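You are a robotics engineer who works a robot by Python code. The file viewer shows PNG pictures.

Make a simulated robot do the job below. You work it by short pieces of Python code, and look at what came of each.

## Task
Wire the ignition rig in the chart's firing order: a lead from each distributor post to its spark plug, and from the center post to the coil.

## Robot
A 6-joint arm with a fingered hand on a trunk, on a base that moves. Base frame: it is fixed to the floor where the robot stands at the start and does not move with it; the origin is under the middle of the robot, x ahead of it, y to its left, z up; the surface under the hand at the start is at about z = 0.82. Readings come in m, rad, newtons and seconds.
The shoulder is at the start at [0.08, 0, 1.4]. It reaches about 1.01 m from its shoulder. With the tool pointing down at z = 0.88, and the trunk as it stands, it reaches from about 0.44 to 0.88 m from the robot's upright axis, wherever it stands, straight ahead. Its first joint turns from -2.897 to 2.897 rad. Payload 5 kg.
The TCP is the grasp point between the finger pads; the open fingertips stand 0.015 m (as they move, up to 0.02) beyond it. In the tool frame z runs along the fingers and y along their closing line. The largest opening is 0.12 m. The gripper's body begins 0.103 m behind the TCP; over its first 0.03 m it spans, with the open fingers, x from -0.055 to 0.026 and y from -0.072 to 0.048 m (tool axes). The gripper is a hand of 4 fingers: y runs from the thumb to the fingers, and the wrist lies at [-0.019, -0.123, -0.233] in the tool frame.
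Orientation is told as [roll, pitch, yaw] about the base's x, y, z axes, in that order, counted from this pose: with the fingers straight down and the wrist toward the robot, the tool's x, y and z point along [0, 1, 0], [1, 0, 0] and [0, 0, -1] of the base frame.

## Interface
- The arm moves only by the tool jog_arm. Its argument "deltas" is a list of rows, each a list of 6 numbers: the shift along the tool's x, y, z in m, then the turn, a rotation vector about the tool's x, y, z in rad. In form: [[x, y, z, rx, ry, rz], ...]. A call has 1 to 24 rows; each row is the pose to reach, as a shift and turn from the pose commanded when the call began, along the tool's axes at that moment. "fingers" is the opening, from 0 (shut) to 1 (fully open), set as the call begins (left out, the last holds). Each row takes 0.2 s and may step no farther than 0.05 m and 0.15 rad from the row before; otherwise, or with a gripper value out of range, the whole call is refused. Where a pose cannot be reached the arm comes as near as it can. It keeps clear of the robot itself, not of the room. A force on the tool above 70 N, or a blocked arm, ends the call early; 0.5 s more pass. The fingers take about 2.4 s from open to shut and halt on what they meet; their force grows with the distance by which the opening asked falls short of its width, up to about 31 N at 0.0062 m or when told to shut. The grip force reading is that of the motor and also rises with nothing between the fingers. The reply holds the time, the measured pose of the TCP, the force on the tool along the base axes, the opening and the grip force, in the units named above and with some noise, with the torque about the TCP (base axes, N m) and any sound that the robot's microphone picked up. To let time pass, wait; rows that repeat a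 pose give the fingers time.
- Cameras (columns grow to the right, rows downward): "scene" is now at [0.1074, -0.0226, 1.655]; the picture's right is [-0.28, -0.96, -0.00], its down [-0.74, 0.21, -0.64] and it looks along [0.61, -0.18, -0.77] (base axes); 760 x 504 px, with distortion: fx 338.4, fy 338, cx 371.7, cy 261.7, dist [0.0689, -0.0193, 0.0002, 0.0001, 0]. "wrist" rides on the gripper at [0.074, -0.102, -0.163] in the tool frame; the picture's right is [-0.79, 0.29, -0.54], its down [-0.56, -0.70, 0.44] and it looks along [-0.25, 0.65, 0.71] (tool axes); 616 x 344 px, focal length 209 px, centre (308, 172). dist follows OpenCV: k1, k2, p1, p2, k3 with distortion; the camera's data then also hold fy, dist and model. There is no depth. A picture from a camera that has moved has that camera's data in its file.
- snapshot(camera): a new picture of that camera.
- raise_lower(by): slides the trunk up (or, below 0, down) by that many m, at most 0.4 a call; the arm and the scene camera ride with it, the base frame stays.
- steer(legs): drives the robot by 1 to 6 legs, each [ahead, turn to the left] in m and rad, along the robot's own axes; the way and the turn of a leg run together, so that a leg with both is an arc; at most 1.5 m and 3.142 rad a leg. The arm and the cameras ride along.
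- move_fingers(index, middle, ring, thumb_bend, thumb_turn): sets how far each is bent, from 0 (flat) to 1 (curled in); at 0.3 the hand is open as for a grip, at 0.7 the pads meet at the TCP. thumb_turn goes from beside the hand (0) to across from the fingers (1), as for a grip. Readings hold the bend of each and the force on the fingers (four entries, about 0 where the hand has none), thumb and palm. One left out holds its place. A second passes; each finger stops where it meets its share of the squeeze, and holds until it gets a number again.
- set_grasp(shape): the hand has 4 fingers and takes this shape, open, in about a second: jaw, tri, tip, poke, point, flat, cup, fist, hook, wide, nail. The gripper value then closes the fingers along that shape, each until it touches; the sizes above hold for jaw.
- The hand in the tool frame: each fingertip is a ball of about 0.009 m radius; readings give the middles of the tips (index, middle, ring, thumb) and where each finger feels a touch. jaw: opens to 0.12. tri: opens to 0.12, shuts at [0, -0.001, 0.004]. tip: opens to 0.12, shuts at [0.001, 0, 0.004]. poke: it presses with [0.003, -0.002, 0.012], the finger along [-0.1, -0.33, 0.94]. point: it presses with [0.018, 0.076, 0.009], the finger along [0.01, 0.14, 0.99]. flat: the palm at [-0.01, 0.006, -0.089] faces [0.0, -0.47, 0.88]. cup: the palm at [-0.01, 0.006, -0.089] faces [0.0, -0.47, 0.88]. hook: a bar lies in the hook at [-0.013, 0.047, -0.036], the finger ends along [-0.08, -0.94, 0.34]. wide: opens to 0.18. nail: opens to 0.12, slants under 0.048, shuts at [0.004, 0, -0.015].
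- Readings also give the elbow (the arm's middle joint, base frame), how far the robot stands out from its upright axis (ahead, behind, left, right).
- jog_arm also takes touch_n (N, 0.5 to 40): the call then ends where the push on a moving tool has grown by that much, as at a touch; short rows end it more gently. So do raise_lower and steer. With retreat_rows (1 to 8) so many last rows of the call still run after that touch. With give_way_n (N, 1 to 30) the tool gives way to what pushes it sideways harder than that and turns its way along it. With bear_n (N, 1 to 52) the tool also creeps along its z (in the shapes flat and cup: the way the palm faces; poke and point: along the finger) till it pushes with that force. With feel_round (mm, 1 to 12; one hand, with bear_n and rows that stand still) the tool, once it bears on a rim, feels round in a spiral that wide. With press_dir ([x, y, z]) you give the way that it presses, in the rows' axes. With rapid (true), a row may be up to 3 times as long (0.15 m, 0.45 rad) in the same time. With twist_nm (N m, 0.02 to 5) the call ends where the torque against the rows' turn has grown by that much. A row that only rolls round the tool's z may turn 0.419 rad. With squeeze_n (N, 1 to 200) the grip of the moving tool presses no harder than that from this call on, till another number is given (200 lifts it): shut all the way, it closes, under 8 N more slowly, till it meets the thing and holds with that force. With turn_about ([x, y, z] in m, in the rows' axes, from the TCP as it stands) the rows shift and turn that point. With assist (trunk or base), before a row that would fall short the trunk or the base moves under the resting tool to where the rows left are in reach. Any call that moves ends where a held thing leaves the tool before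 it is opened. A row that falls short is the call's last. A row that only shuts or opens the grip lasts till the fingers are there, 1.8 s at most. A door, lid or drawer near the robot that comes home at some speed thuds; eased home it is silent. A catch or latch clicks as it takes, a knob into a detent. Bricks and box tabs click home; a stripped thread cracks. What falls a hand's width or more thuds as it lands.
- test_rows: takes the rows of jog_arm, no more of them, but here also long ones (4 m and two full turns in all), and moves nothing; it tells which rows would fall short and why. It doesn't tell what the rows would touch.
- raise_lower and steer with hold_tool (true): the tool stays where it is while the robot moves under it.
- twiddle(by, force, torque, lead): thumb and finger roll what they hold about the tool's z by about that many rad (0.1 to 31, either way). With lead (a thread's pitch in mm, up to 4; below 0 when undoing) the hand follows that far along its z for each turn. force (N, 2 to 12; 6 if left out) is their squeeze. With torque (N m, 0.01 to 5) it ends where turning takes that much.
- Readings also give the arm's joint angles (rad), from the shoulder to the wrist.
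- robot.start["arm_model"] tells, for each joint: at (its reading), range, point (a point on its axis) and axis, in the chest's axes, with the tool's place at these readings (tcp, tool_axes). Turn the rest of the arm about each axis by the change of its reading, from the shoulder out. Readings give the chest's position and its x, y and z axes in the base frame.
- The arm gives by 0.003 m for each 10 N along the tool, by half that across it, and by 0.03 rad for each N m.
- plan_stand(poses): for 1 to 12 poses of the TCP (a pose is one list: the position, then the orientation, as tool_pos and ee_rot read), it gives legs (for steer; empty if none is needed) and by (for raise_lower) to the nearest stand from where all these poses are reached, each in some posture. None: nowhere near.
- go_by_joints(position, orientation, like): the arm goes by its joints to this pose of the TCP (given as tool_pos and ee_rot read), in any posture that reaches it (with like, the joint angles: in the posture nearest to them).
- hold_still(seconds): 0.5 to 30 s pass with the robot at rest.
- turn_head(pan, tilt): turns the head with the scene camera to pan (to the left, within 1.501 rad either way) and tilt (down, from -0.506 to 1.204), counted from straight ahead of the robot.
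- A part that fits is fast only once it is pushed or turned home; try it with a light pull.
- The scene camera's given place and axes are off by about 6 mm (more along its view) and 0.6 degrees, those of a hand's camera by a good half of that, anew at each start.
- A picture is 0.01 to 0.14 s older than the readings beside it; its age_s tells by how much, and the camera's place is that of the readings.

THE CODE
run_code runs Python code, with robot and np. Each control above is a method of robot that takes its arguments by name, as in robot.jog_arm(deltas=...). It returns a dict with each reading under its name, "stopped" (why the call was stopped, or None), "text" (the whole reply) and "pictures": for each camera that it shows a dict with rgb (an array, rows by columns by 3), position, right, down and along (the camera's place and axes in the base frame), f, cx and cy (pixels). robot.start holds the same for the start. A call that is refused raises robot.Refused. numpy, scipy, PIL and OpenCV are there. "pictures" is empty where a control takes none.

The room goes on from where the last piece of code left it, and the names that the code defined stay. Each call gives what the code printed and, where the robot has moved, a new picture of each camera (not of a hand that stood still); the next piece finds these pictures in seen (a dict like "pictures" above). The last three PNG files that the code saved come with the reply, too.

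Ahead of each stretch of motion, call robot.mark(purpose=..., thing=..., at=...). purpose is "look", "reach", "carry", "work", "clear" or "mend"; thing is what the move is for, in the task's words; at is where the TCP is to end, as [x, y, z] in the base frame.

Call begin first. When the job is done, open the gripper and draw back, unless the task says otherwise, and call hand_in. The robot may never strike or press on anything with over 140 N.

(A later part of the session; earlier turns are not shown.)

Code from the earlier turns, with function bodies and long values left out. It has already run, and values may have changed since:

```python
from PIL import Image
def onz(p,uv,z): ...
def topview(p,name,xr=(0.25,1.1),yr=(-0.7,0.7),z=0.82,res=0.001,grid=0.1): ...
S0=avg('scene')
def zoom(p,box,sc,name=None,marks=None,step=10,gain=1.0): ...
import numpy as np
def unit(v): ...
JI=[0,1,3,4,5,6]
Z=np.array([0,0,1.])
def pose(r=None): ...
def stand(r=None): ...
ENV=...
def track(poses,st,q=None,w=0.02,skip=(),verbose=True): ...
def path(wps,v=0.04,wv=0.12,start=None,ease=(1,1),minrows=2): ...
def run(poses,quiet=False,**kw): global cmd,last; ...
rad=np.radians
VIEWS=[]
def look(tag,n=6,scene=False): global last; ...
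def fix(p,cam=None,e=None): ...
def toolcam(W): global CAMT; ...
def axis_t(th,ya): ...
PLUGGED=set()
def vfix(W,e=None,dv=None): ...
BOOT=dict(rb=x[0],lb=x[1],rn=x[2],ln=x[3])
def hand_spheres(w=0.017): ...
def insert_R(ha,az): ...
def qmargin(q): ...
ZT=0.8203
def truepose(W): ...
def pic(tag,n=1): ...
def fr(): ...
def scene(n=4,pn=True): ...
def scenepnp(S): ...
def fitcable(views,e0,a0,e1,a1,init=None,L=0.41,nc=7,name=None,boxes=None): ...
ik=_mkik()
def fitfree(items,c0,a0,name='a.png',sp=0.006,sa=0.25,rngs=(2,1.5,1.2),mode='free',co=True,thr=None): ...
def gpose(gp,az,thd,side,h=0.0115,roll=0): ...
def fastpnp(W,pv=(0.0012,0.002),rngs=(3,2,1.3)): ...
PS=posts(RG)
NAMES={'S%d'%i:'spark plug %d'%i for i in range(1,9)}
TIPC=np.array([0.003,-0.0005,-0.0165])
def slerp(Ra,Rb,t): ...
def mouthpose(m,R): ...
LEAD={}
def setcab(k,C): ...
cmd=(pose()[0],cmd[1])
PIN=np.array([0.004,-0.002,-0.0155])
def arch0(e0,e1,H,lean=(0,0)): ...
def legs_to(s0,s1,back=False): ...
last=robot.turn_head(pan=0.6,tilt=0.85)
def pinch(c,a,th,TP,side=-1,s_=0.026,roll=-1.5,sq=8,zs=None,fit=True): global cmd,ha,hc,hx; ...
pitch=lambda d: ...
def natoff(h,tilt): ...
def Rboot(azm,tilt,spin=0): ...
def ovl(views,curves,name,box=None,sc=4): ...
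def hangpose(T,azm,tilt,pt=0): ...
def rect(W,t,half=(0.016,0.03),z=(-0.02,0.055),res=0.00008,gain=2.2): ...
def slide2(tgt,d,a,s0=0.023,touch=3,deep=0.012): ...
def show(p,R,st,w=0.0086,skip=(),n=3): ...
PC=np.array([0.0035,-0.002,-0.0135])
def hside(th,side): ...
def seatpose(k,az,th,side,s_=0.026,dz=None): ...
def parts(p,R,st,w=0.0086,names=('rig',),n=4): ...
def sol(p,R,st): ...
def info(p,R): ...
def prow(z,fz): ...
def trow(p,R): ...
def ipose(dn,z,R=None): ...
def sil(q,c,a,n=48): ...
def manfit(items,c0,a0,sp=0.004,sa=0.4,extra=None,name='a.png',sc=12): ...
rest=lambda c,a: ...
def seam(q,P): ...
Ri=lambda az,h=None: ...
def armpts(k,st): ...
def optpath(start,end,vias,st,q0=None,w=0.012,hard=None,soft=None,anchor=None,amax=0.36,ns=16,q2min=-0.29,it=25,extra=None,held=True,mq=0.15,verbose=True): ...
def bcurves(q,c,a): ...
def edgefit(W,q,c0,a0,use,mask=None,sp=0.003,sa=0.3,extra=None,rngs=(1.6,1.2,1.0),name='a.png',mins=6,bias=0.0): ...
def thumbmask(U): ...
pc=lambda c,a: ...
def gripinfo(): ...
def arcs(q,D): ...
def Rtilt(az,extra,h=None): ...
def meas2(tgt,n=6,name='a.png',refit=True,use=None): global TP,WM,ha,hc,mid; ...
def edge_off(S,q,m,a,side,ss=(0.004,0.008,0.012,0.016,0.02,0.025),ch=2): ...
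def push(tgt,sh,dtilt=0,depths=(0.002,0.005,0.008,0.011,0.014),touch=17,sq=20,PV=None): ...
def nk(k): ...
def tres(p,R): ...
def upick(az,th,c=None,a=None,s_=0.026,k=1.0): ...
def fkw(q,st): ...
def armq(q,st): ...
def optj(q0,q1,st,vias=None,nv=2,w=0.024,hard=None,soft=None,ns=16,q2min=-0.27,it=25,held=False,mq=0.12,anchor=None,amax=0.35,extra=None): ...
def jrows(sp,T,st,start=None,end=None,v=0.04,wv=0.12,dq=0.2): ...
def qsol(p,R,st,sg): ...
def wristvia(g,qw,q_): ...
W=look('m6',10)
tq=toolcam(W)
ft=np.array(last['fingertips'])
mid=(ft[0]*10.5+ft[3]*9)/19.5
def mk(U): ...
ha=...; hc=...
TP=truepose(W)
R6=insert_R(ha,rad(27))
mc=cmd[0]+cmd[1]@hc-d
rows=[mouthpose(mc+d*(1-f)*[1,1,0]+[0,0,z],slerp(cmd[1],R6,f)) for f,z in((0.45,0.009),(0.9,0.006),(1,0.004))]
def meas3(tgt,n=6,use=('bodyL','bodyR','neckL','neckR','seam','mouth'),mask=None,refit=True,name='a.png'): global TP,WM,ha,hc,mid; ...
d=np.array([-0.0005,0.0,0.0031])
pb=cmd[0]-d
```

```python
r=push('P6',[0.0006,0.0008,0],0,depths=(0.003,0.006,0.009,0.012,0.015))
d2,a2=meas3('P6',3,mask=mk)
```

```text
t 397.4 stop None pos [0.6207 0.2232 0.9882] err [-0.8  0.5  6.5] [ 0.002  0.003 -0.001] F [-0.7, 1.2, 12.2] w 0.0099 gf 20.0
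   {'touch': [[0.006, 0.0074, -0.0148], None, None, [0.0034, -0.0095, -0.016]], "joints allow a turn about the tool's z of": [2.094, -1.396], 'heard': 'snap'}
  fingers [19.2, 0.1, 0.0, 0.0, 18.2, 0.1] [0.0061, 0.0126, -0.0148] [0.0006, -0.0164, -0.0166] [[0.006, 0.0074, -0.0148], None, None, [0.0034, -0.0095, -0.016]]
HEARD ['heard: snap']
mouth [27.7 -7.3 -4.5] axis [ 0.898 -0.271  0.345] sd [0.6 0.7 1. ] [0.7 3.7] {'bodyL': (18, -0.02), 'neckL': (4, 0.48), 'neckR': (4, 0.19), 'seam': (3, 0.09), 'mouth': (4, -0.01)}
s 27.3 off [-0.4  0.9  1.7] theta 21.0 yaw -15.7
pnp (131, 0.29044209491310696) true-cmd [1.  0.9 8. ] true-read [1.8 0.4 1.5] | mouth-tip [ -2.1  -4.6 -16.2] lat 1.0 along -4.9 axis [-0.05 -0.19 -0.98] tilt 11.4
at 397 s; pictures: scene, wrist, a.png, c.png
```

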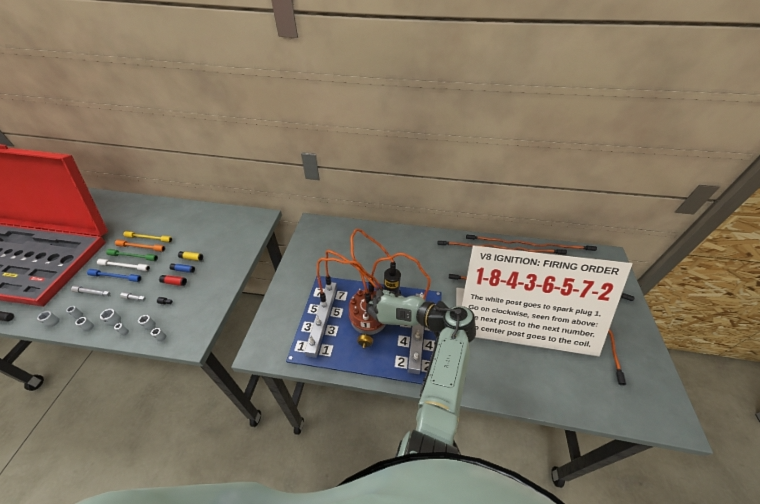

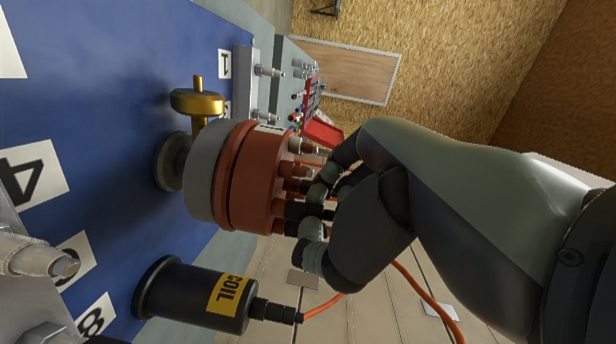

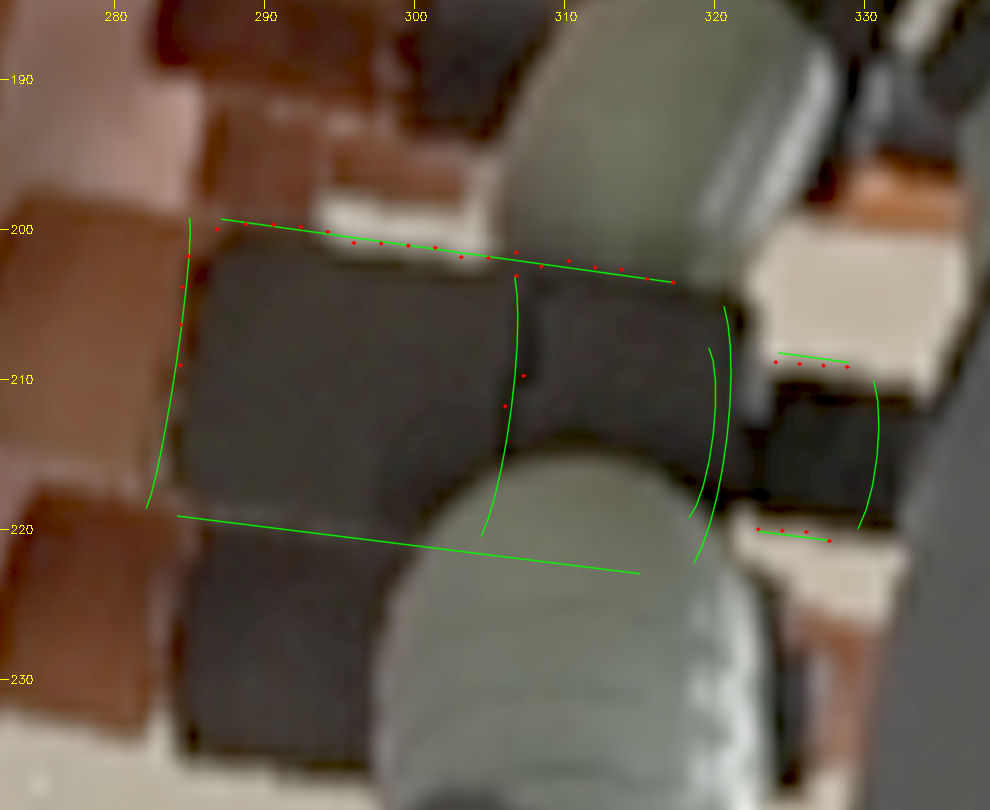

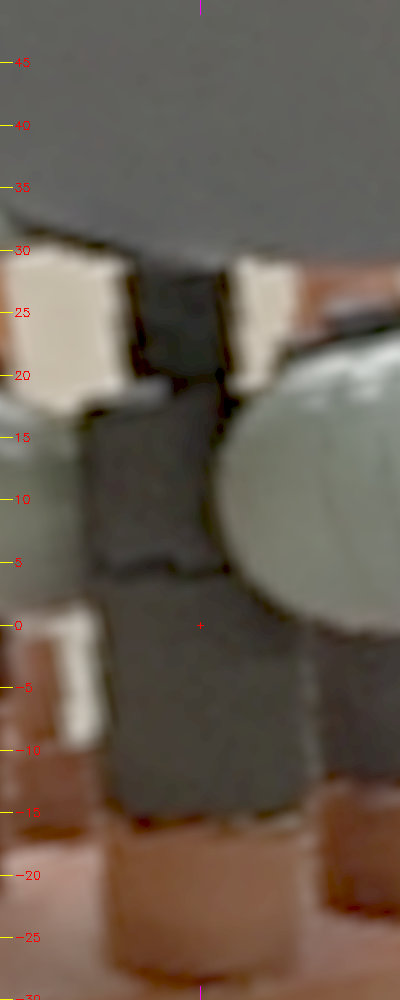

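```python
def release(tgt,up=0.007,fing=0.18,back=0.05,rise=0.012,side=(0,0)):
    p0,Rk=cmd;zt=Rk[:,2];pu=p0+[0,0,up]
    end=pu-zt*back+[side[0],side[1],rise]
    rows=path([(pu-zt*0.02+[0,0,0.003],Rk),(end,Rk)],v=0.02,start=(pu,Rk))
    track(rows,stand(),w=0.021);PLUGGED.add(tgt)
    robot.mark(purpose="clear",thing="lead boot on "+NAMES[tgt],at=list(map(float,end)))
    run([(pu,Rk)]*3,fingers=fing,quiet=True);r=run(rows)
    W=pic('done'+tgt,4);fastpnp(W);Image.fromarray(rect(W,PS[tgt],z=(-0.035,0.05))).save('a.png');return W
W=release('P6',back=0.06,rise=0.02)
S=scene(8);scenepnp(S);zoom(S,(300,215,450,385),6,'b.png',gain=1.5);None
```

```text
rows 6 joint margin 0.44 (5, 1) max dq 0.08 end q [-0.16  0.17  0.    1.48 -1.9   1.46  0.53] 
 clear [(0.0116, 'rig', 'index', 0), (0.0235, 'cab_a', 'index', 0), (0.0292, 'cab_e', 'index', 0), (0.0372, 'cab_c', 'itip', 0), (0.0602, 'cab_b', 'itip', 0), (0.1393, 'bootG', 'thumb', 0)]
t 399.9 stop None pos [0.5736 0.1976 1.037 ] err [-0.8 -1.1 -0. ] [-0.001  0.003 -0.002] F [-0.4, -0.5, 0.5] w 0.0214 gf 0.2
   {"joints allow a turn about the tool's z of": [1.92, -1.396]}
at 400 s; pictures: scene, wrist, a.png, b.png
```

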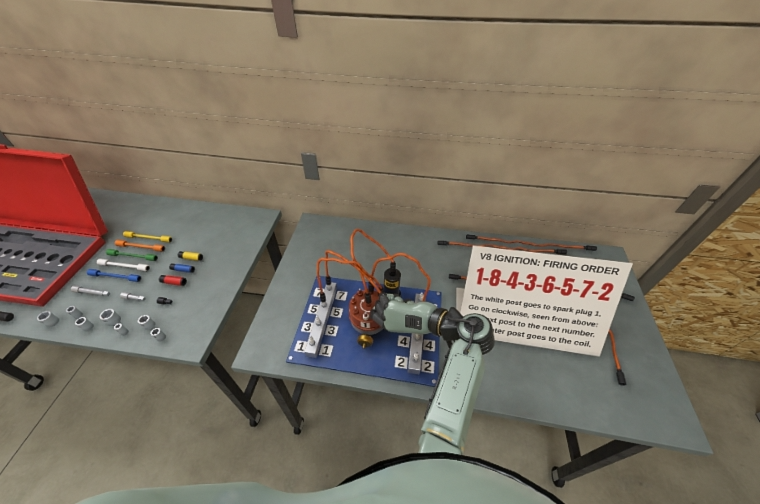

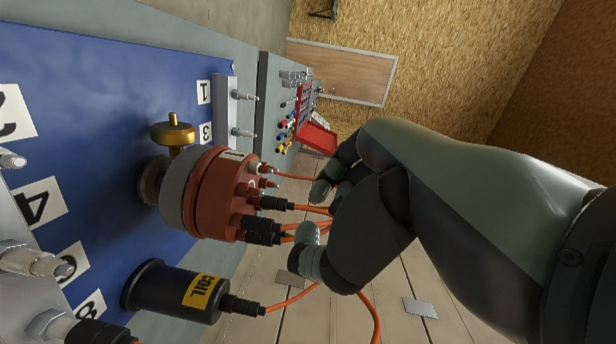

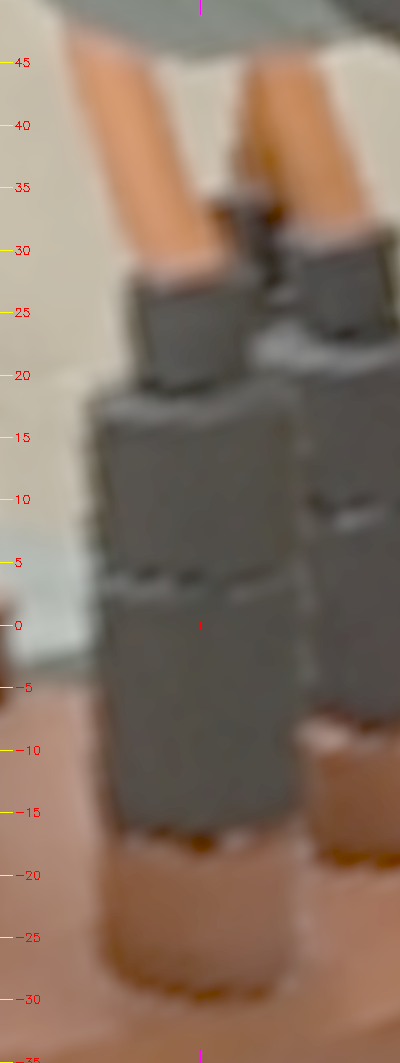

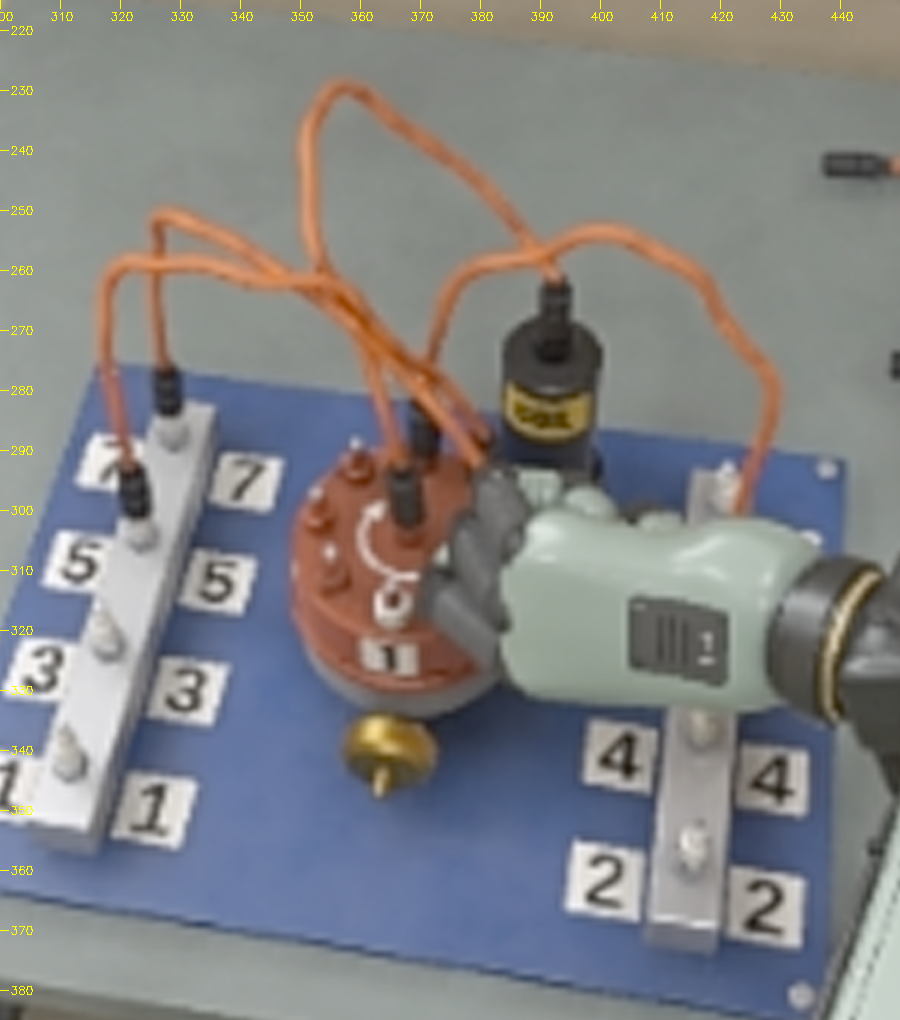

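```python
ENV.pop('bootG',None)
Wp=[v for v in VIEWS if v['tag']=='m6'][-1]
Ce=fitcable([S,W],nk('S7'),-Z,nk('P6'),unit(np.array([0.0,-0.4,-1])),init=arch0(nk('S7'),nk('P6'),0.14,(-0.02,0.02)),name='a.png');setcab('e',Ce)
print(np.round(Ce[::6],3))
CABN=('cab_a','cab_b','cab_c','cab_e')
def scan(k,side,azs,plug,ths=(21,35),s_=0.026,st_=None):
    global PLUGGED
    old=set(PLUGGED);PLUGGED.update(plug);st_=st_ or (0.035,0.111,-0.4385,1.555)
    for az in azs:
        o=[]
        for th in ths:
            p,R_=seatpose(k,az,th,side,s_);kk=ik(p,R_,st_,False)
            m=max([qmargin(x[0]) for x in kk]) if kk else -9
            S_,N=hand_spheres(0.0086);P=p+S_[:,:3]@R_.T
            dr=ENV['rig'](P)-S_[:,3];dr[:2]+=0.0;i=dr[2:].argmin()+2;cb=min((float((ENV[n](P)-S_[:,3]).min()),n[-1]) for n in CABN+('chart',))
            o.append('th%d m%5.2f rig %3d %-5s tips %2d cab %3d %s'%(th,m,dr[i]*1000,N[i],dr[:2].min()*1000,cb[0]*1000,cb[1]))
        print(k,side,'%4d'%az,' || '.join(o))
    PLUGGED.clear();PLUGGED.update(old)
scan('P3',-1,(-100,-85,-70,-55,-40,-25,-10),[])
scan('P2',-1,(-100,-85,-70,-55,-40,-25,-10),['P3','S3'])
scan('P1',-1,(-75,-60,-45,-30,-15,0,15),['P3','S3','P2'])
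```

```text
[[0.716 0.422 0.934]
 [0.725 0.426 0.978]
 [0.723 0.409 1.013]
 [0.702 0.384 1.041]
 [0.676 0.367 1.068]
 [0.652 0.348 1.096]
 [0.633 0.319 1.117]
 [0.617 0.284 1.106]
 [0.616 0.26  1.073]
 [0.616 0.237 1.038]]
P3 -1 -100 th21 m-9.00 rig   6 thumb tips  6 cab -12 e || th35 m 0.40 rig   7 thumb tips  7 cab -14 e
P3 -1  -85 th21 m 0.50 rig   6 thumb tips  6 cab  -5 e || th35 m 0.55 rig   8 thumb tips  7 cab  -7 e
P3 -1  -70 th21 m 0.63 rig   9 thumb tips  6 cab  -1 e || th35 m 0.56 rig   8 thumb tips  7 cab  -1 e
P3 -1  -55 th21 m 0.46 rig   0 thumb tips  6 cab  10 e || th35 m 0.43 rig  -1 thumb tips  7 cab   0 e
P3 -1  -40 th21 m 0.32 rig -10 thumb tips  6 cab   3 a || th35 m 0.33 rig -10 thumb tips  7 cab   1 a
P3 -1  -25 th21 m 0.23 rig -12 thumb tips  6 cab  -2 a || th35 m 0.27 rig -13 thumb tips  7 cab  -7 a
P3 -1  -10 th21 m 0.20 rig -13 thumb tips  6 cab  -4 a || th35 m 0.25 rig -11 thumb tips  7 cab -11 a
P2 -1 -100 th21 m-9.00 rig  -1 index tips  5 cab   1 e || th35 m 0.33 rig  -1 index tips  5 cab   2 e
P2 -1  -85 th21 m 0.43 rig   5 index tips  6 cab  12 e || th35 m 0.48 rig   5 index tips  7 cab   3 e
P2 -1  -70 th21 m 0.59 rig   7 thumb tips  6 cab  25 e || th35 m 0.53 rig   8 thumb tips  7 cab  11 e
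P2 -1  -55 th21 m 0.42 rig   6 thumb tips  6 cab  32 a || th35 m 0.39 rig   7 thumb tips  7 cab  21 e
P2 -1  -40 th21 m 0.28 rig   6 thumb tips  6 cab  26 a || th35 m 0.28 rig   8 thumb tips  7 cab  25 a
P2 -1  -25 th21 m 0.19 rig   9 thumb tips  6 cab  19 a || th35 m 0.21 rig   8 thumb tips  7 cab  16 a
P2 -1  -10 th21 m 0.14 rig   0 thumb tips  6 cab  10 a || th35 m 0.19 rig  -1 thumb tips  7 cab   7 a
P1 -1  -75 th21 m 0.52 rig -10 index tips  4 cab  35 a || th35 m 0.49 rig -10 index tips  4 cab  23 a
P1 -1  -60 th21 m 0.39 rig  -4 index tips  4 cab  38 a || th35 m 0.35 rig  -3 index tips  4 cab  30 a
P1 -1  -45 th21 m 0.25 rig   2 index tips  6 cab  40 a || th35 m 0.24 rig   2 index tips  6 cab  34 a
P1 -1  -30 th21 m 0.13 rig   8 thumb tips  6 cab  37 a || th35 m 0.15 rig   8 index tips  7 cab  35 a
P1 -1  -15 th21 m 0.06 rig   6 thumb tips  6 cab  34 a || th35 m 0.11 rig   7 thumb tips  7 cab  33 a
P1 -1    0 th21 m 0.06 rig   6 thumb tips  6 cab  29 a || th35 m 0.12 rig   8 thumb tips  7 cab  27 a
P1 -1   15 th21 m 0.12 rig   8 thumb tips  6 cab  22 a || th35 m 0.18 rig  10 thumb tips  7 cab  19 a
at 400 s; pictures: a.png
```

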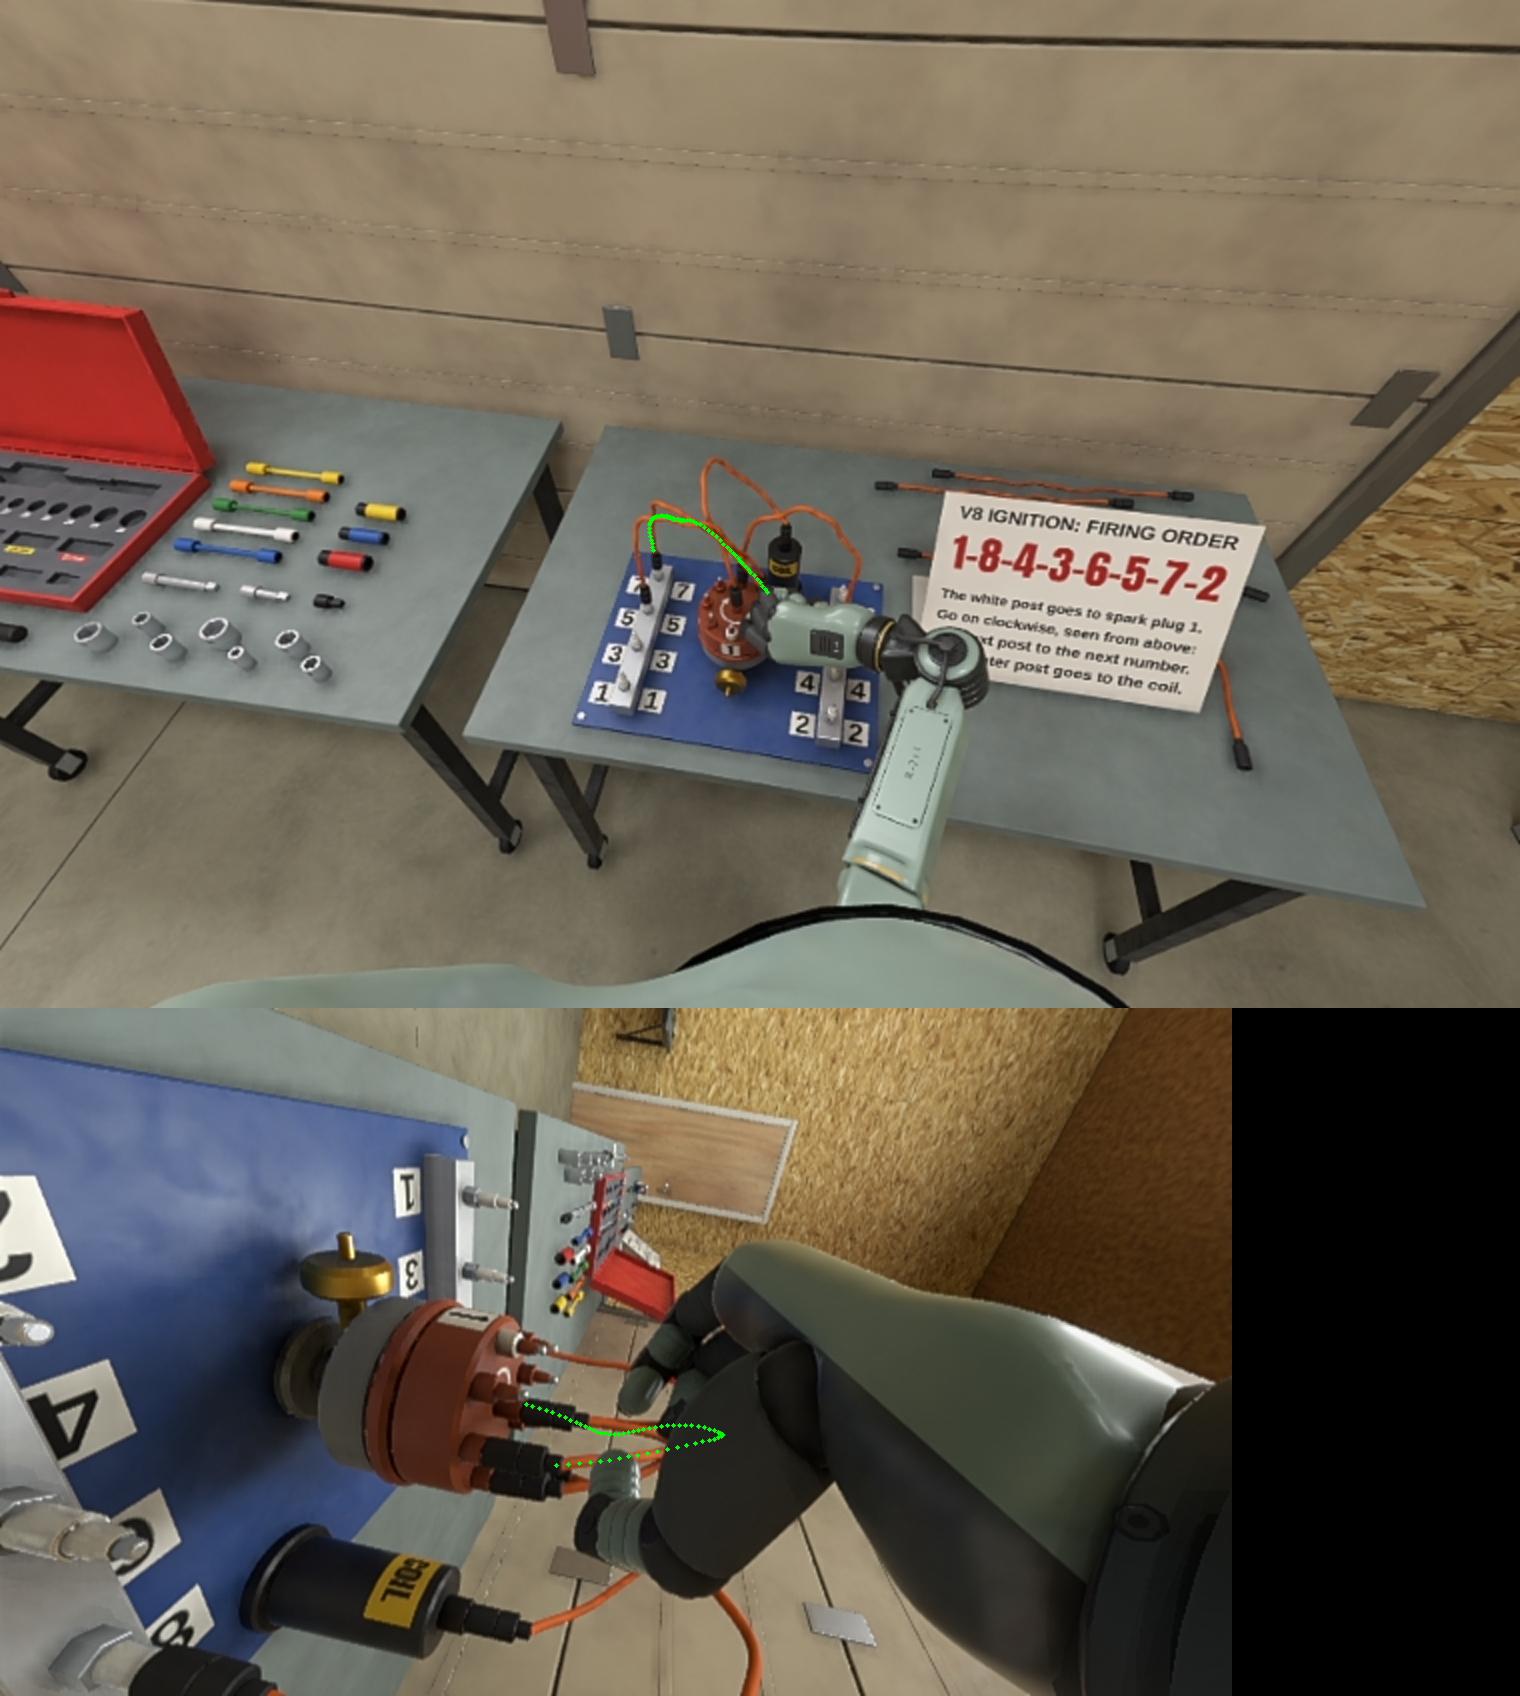

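```python
S=scene(12);scenepnp(S)
zoom(S,(425,220,665,400),5,'a.png',step=20,gain=1.3)
im=topview(S0,None,xr=(0.42,1.16),yr=(-0.70,0.16),z=0.825,res=0.0008,grid=0.1);Image.fromarray(im).save('b.png')
print([(i,v['tag']) for i,v in enumerate(VIEWS)][:60])
```

```text
[(0, 'preB'), (1, 'overB'), (2, 'atB'), (3, 'gripB'), (4, 'dropB'), (5, 'nailB'), (6, 'nailB2'), (7, 'gripB2'), (8, 'liftB2'), (9, 'firmB2'), (10, 'still'), (11, 'preS6'), (12, 'preS6b'), (13, 'mS6'), (14, 'mS6'), (15, 'mS6'), (16, 'tail6'), (17, 'pre6t'), (18, 'at6t'), (19, 'lift6t'), (20, 'lift6t2'), (21, 'rel6t'), (22, 'over6t'), (23, 'at6t'), (24, 'grip6t'), (25, 'piv6t'), (26, 'preP4'), (27, 'onP4'), (28, 'afterP4'), (29, 'b2'), (30, 'w29'), (31, 'w30'), (32, 'h31'), (33, 'g32'), (34, 'mP4'), (35, 'mP4'), (36, 'mP4'), (37, 'mP4'), (38, 'r33'), (39, 'h34'), (40, 'g35'), (41, 'g36'), (42, 'g37'), (43, 'g38'), (44, 'c39'), (45, 'c40'), (46, 'c41'), (47, 'mC'), (48, 'mC'), (49, 'mC'), (50, 'mC'), (51, 'mC'), (52, 'c44'), (53, 'c45'), (54, 'c46'), (55, 'r47'), (56, 'c48'), (57, 'c49'), (58, 'c50'), (59, 'c51')]
at 400 s; pictures: a.png, b.png
```

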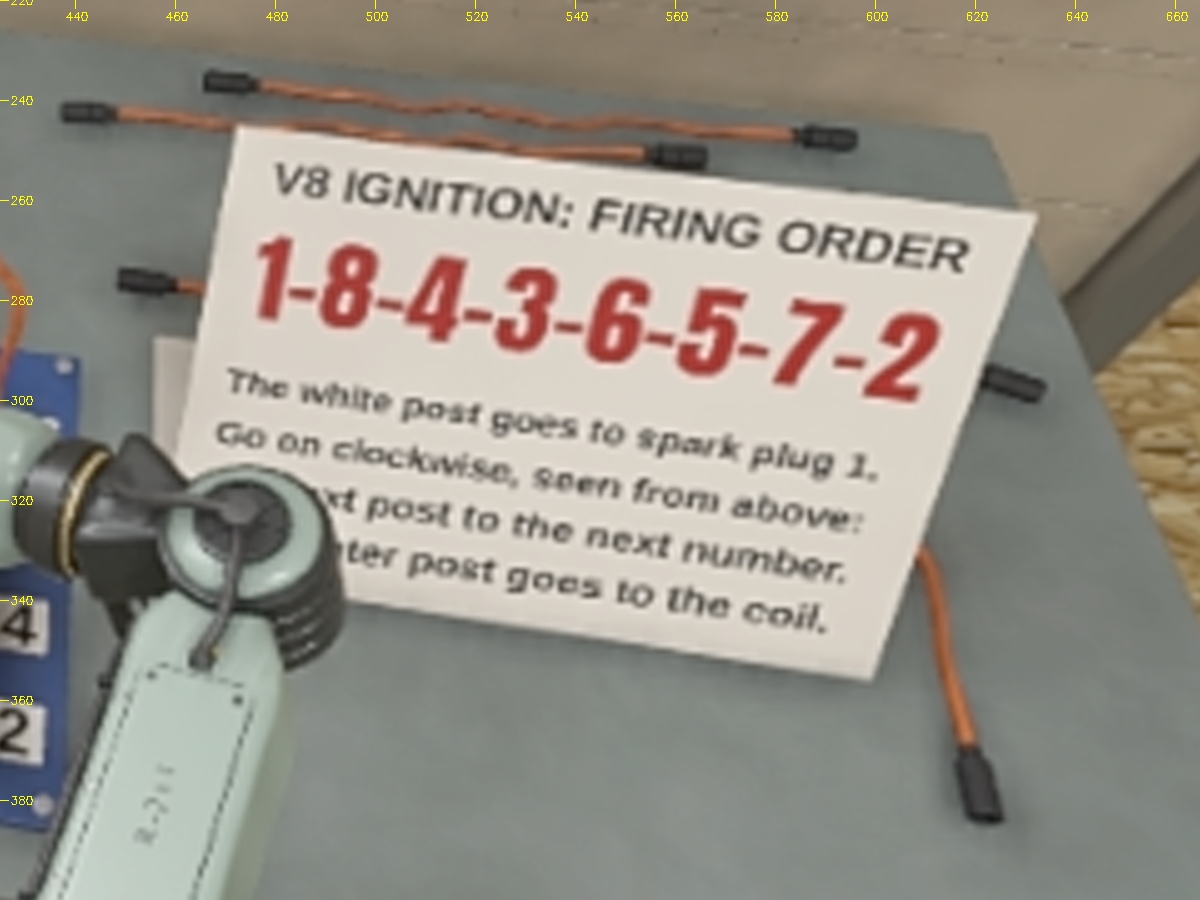

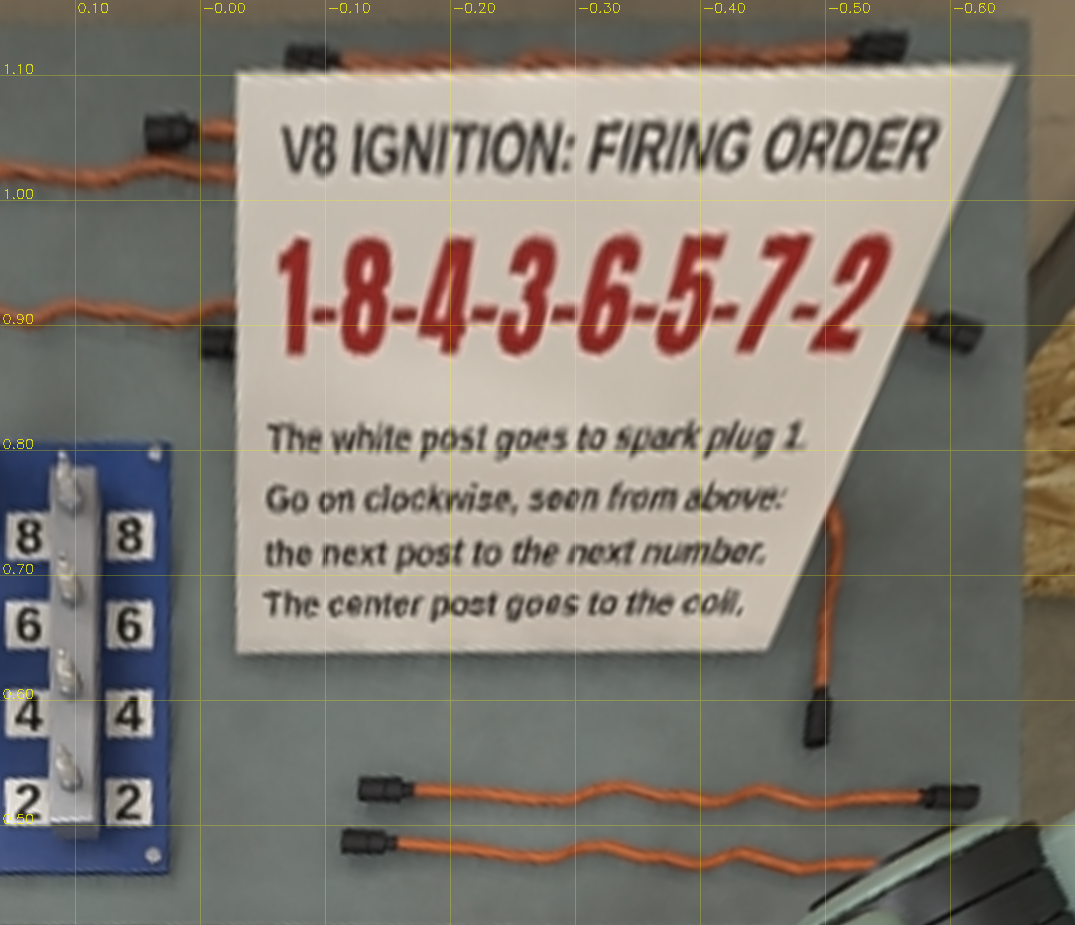

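```python
q=vfix(S);ZS=ZT
cC,aC=fitfree([S],np.array([0.556,-0.478,0.829]),np.array([-1,0.05,0]),mode='flat',name='a.png');LEAD['C']=(cC,aC)
print('leg foot',onz(q,np.array([[557,488.],[255,423],[297,430]]),0.0))
zoom(S,(520,400,720,504),5,'b.png',step=20,gain=1.6)
azC=np.arctan2(aC[1],aC[0])
res=[]
for bx in(0.0,0.1,0.2):
  for by in(-0.2,-0.3,-0.4,-0.5):
    hd=np.arctan2(by-0.154,bx+0.056);o=[]
    for th in(21,10):
        best=(-9,)
        for zt_ in(1.555,1.5,1.45,1.4,1.35,1.3):
            pg_,Rg_=gpose(cC-aC*0.026,azC,th,-1,h=0.0105);kk=ik(pg_,Rg_,(bx,by,hd,zt_),False)
            for x in kk:
                m=min(qmargin(x[0]),x[0][3]-0.25)
                if m>best[0]: best=(round(m,2),zt_,np.round(x[0][JI],2))
        o.append(best)
    print(bx,by,'hd %.0f'%np.degrees(hd),o)
```

```text
boot mouth [ 0.5529 -0.4751  0.829 ] axis [-0.9956  0.0936  0.    ] az 174.6 el 0.0 sd [0.2 0.1 6. ] [ 0.7 14.3] n [55] rms 0.11
leg foot [[ 0.4339 -0.5896  0.    ]
 [ 0.4533  0.8197  0.    ]
 [ 0.4551  0.6047  0.    ]]
0.0 -0.2 hd -81 [(-9,), (np.float64(0.13), 1.3, array([-0.93,  0.98,  0.51, -2.59,  1.87,  1.3 ]))]
0.0 -0.3 hd -83 [(np.float64(0.13), 1.3, array([-1.11,  1.  ,  0.42,  0.57, -1.88, -1.64])), (np.float64(0.18), 1.35, array([-1.1 ,  0.8 ,  0.72, -2.54,  1.82,  1.44]))]
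0.0 -0.4 hd -84 [(np.float64(0.22), 1.35, array([-1.28,  0.9 ,  0.47, -2.52,  1.77,  1.59])), (np.float64(0.33), 1.4, array([-1.27,  0.72,  0.72, -2.51,  1.67,  1.52]))]
0.0 -0.5 hd -85 [(np.float64(0.27), 1.35, array([-1.44,  0.83,  0.62,  0.67, -1.74, -1.38])), (np.float64(0.39), 1.4, array([-1.44,  0.68,  0.81,  0.65, -1.61, -1.47]))]
0.1 -0.2 hd -66 [(np.float64(0.05), 1.4, array([-0.59,  0.74,  0.65,  0.46, -1.96, -1.87])), (np.float64(0.18), 1.45, array([-0.56,  0.62,  0.76,  0.5 , -1.83, -1.99]))]
0.1 -0.3 hd -71 [(np.float64(0.15), 1.45, array([-0.83,  0.61,  0.74, -2.61,  1.85,  1.4 ])), (np.float64(0.31), 1.5, array([-0.81,  0.51,  0.81,  0.55, -1.69, -1.89]))]
0.1 -0.4 hd -74 [(np.float64(0.35), 1.5, array([-1.06,  0.58,  0.64,  0.59, -1.66, -1.68])), (np.float64(0.4), 1.555, array([-1.05,  0.49,  0.65,  0.61, -1.46, -1.84]))]
0.1 -0.5 hd -77 [(np.float64(0.41), 1.5, array([-1.28,  0.52,  0.74,  0.66, -1.59, -1.51])), (np.float64(0.5), 1.555, array([-1.28,  0.44,  0.75,  0.67, -1.38, -1.67]))]
0.2 -0.2 hd -54 [(np.float64(0.1), 1.5, array([-0.26,  0.49,  0.78,  0.37, -1.91, -2.03])), (np.float64(0.3), 1.555, array([-0.21,  0.44,  0.74,  0.42, -1.71, -2.2 ]))]
0.2 -0.3 hd -61 [(np.float64(0.26), 1.555, array([-0.55,  0.39,  0.78,  0.46, -1.75, -1.92])), (np.float64(0.28), 1.555, array([-0.51,  0.25,  1.05,  0.51, -1.73, -2.  ]))]
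0.2 -0.4 hd -65 [(np.float64(0.29), 1.555, array([-0.83,  0.27,  0.97,  0.56, -1.71, -1.72])), (np.float64(0.35), 1.555, array([-0.81,  0.14,  1.2 ,  0.59, -1.65, -1.79]))]
0.2 -0.5 hd -69 [(np.float64(0.4), 1.555, array([-1.12,  0.22,  1.04,  0.65, -1.61, -1.53])), (np.float64(0.36), 1.555, array([-1.12,  0.09,  1.26, -2.49,  1.52,  1.55]))]
at 400 s; pictures: a.png, b.png
```

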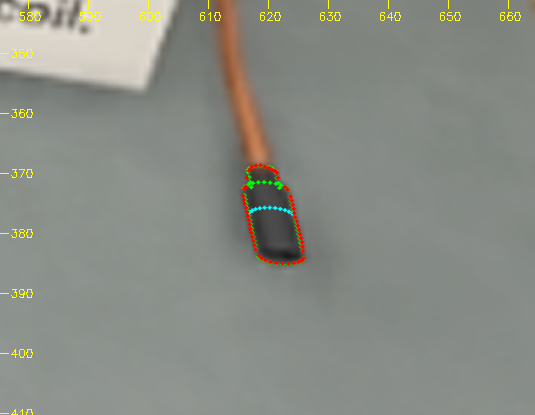

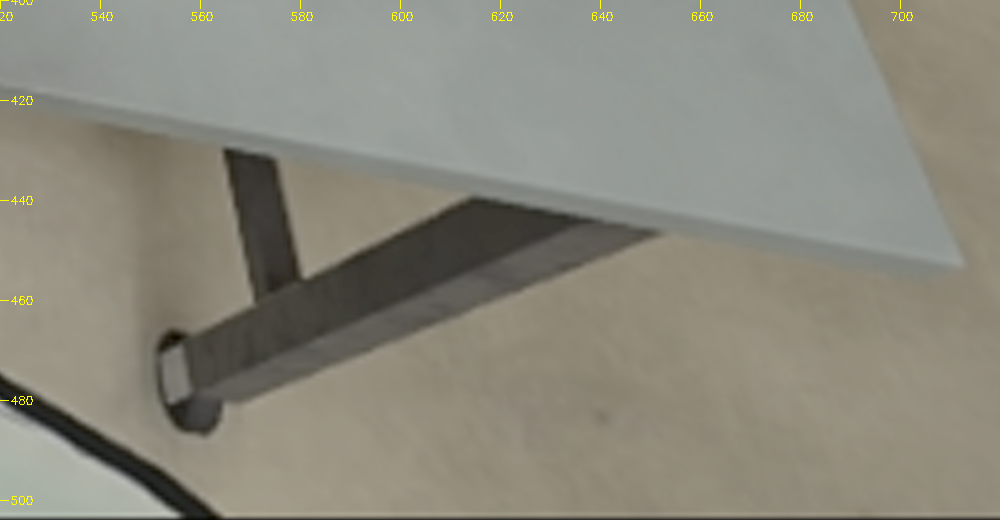

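```python
import inspect
print({k:np.round(v,4).tolist() for k,v in PS.items()})
print({k:v for k,v in LEAD.items()})
print(ENV.keys(),CABN,BOOT,PIN,TIPC,PC)
print(stand(),pose())
S=scene();Image.fromarray(S['rgb']).resize((1520,1008),Image.LANCZOS).save('a.png')
import time
```

```text
{'S1': [0.5054, 0.4214, 0.9073], 'S2': [0.5058, 0.1057, 0.9073], 'S3': [0.5754, 0.4215, 0.9073], 'S4': [0.5759, 0.1058, 0.9073], 'S5': [0.6455, 0.4216, 0.9073], 'S6': [0.646, 0.1059, 0.9073], 'S7': [0.7156, 0.4217, 0.9073], 'S8': [0.7161, 0.106, 0.9073], 'P0': [0.5646, 0.2633, 0.983], 'P1': [0.578, 0.2959, 0.983], 'P2': [0.6106, 0.3095, 0.983], 'P3': [0.6433, 0.296, 0.983], 'P4': [0.6568, 0.2634, 0.983], 'P5': [0.6433, 0.2308, 0.983], 'P6': [0.6107, 0.2172, 0.983], 'P7': [0.5781, 0.2307, 0.983], 'C': [0.6107, 0.2634, 0.9888], 'coil': [0.7489, 0.209, 0.9802]}
{'F': (array([0.8956, 0.3139, 0.829 ]), array([-0.01,  1.  ,  0.  ])), 'G': (array([1.0044, 0.25  , 0.829 ]), array([-0.0211,  0.9998,  0.    ])), 'H': (array([1.0285, 0.057 , 0.829 ]), array([-0.0889,  0.996 ,  0.    ])), 'I': (array([ 1.0839, -0.0533,  0.829 ]), array([-0.0079,  1.    ,  0.    ])), 'E': (array([0.8658, 0.011 , 0.829 ]), array([-0.0034,  1.    ,  0.    ])), 'A': (array([ 0.4801, -0.106 ,  0.829 ]), array([0.0768, 0.997 , 0.    ])), 'C': (array([ 0.5529, -0.4751,  0.829 ]), array([-0.9956,  0.0936,  0.    ]))}
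dict_keys(['table', 'chart', 'foot', 'door', 'table2', 'rig', 'board', 'cab_b', 'cab_a', 'cab_e', 'cab_c']) ('cab_a', 'cab_b', 'cab_c', 'cab_e') {'rb': np.float64(0.008718879499080399), 'lb': np.float64(0.0322252662199619), 'rn': np.float64(0.005381422176993495), 'ln': np.float64(0.01011969731544572)} [ 0.004  -0.002  -0.0155] [ 0.003  -0.0005 -0.0165] [ 0.0035 -0.002  -0.0135]
(-0.055, 0.1535, np.float64(-0.43828845844890657), 1.5544) (array([0.5736, 0.1976, 1.037 ]), array([[-0.4792, -0.3934,  0.7846],
       [-0.0969,  0.9122,  0.3982],
       [-0.8724,  0.1147, -0.4752]]))
at 400 s; pictures: a.png
```

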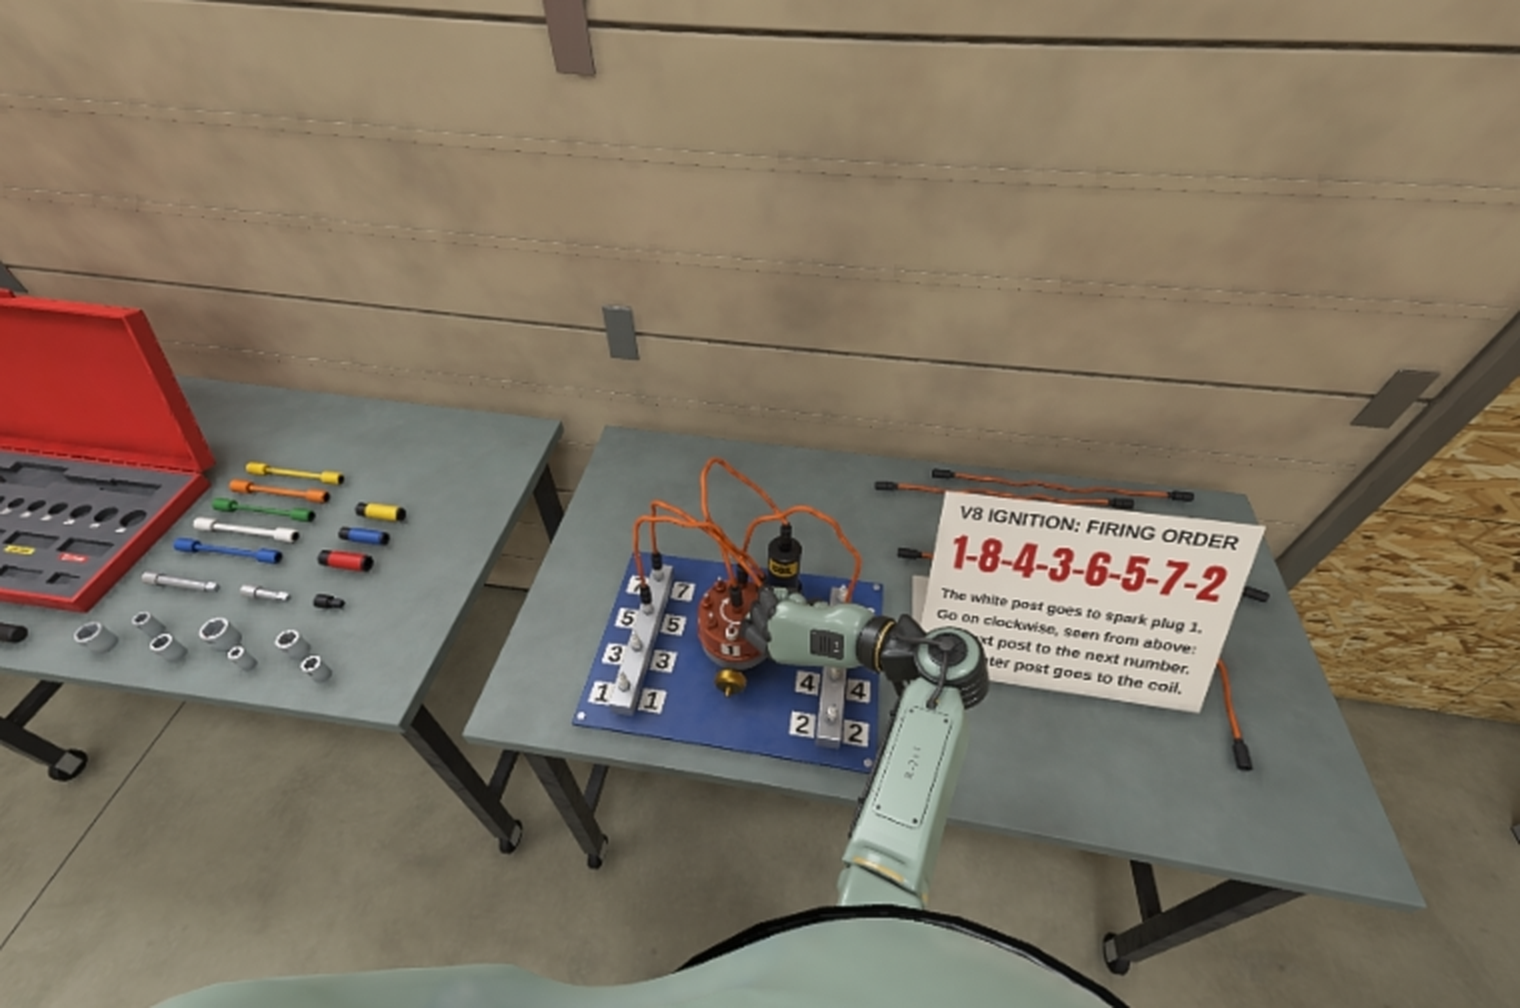

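```python
topview(fix(S0) if False else vfix(S0),'a.png',xr=(0.3,1.2),yr=(-0.7,0.7),z=0.828)
scenepnp(S);topview(vfix(S),'b.png',xr=(0.3,1.2),yr=(-0.7,0.7),z=0.828)
print([v['tag'] for v in VIEWS][:60])
```

```text
['preB', 'overB', 'atB', 'gripB', 'dropB', 'nailB', 'nailB2', 'gripB2', 'liftB2', 'firmB2', 'still', 'preS6', 'preS6b', 'mS6', 'mS6', 'mS6', 'tail6', 'pre6t', 'at6t', 'lift6t', 'lift6t2', 'rel6t', 'over6t', 'at6t', 'grip6t', 'piv6t', 'preP4', 'onP4', 'afterP4', 'b2', 'w29', 'w30', 'h31', 'g32', 'mP4', 'mP4', 'mP4', 'mP4', 'r33', 'h34', 'g35', 'g36', 'g37', 'g38', 'c39', 'c40', 'c41', 'mC', 'mC', 'mC', 'mC', 'mC', 'c44', 'c45', 'c46', 'r47', 'c48', 'c49', 'c50', 'c51']
at 400 s; pictures: a.png, b.png
```

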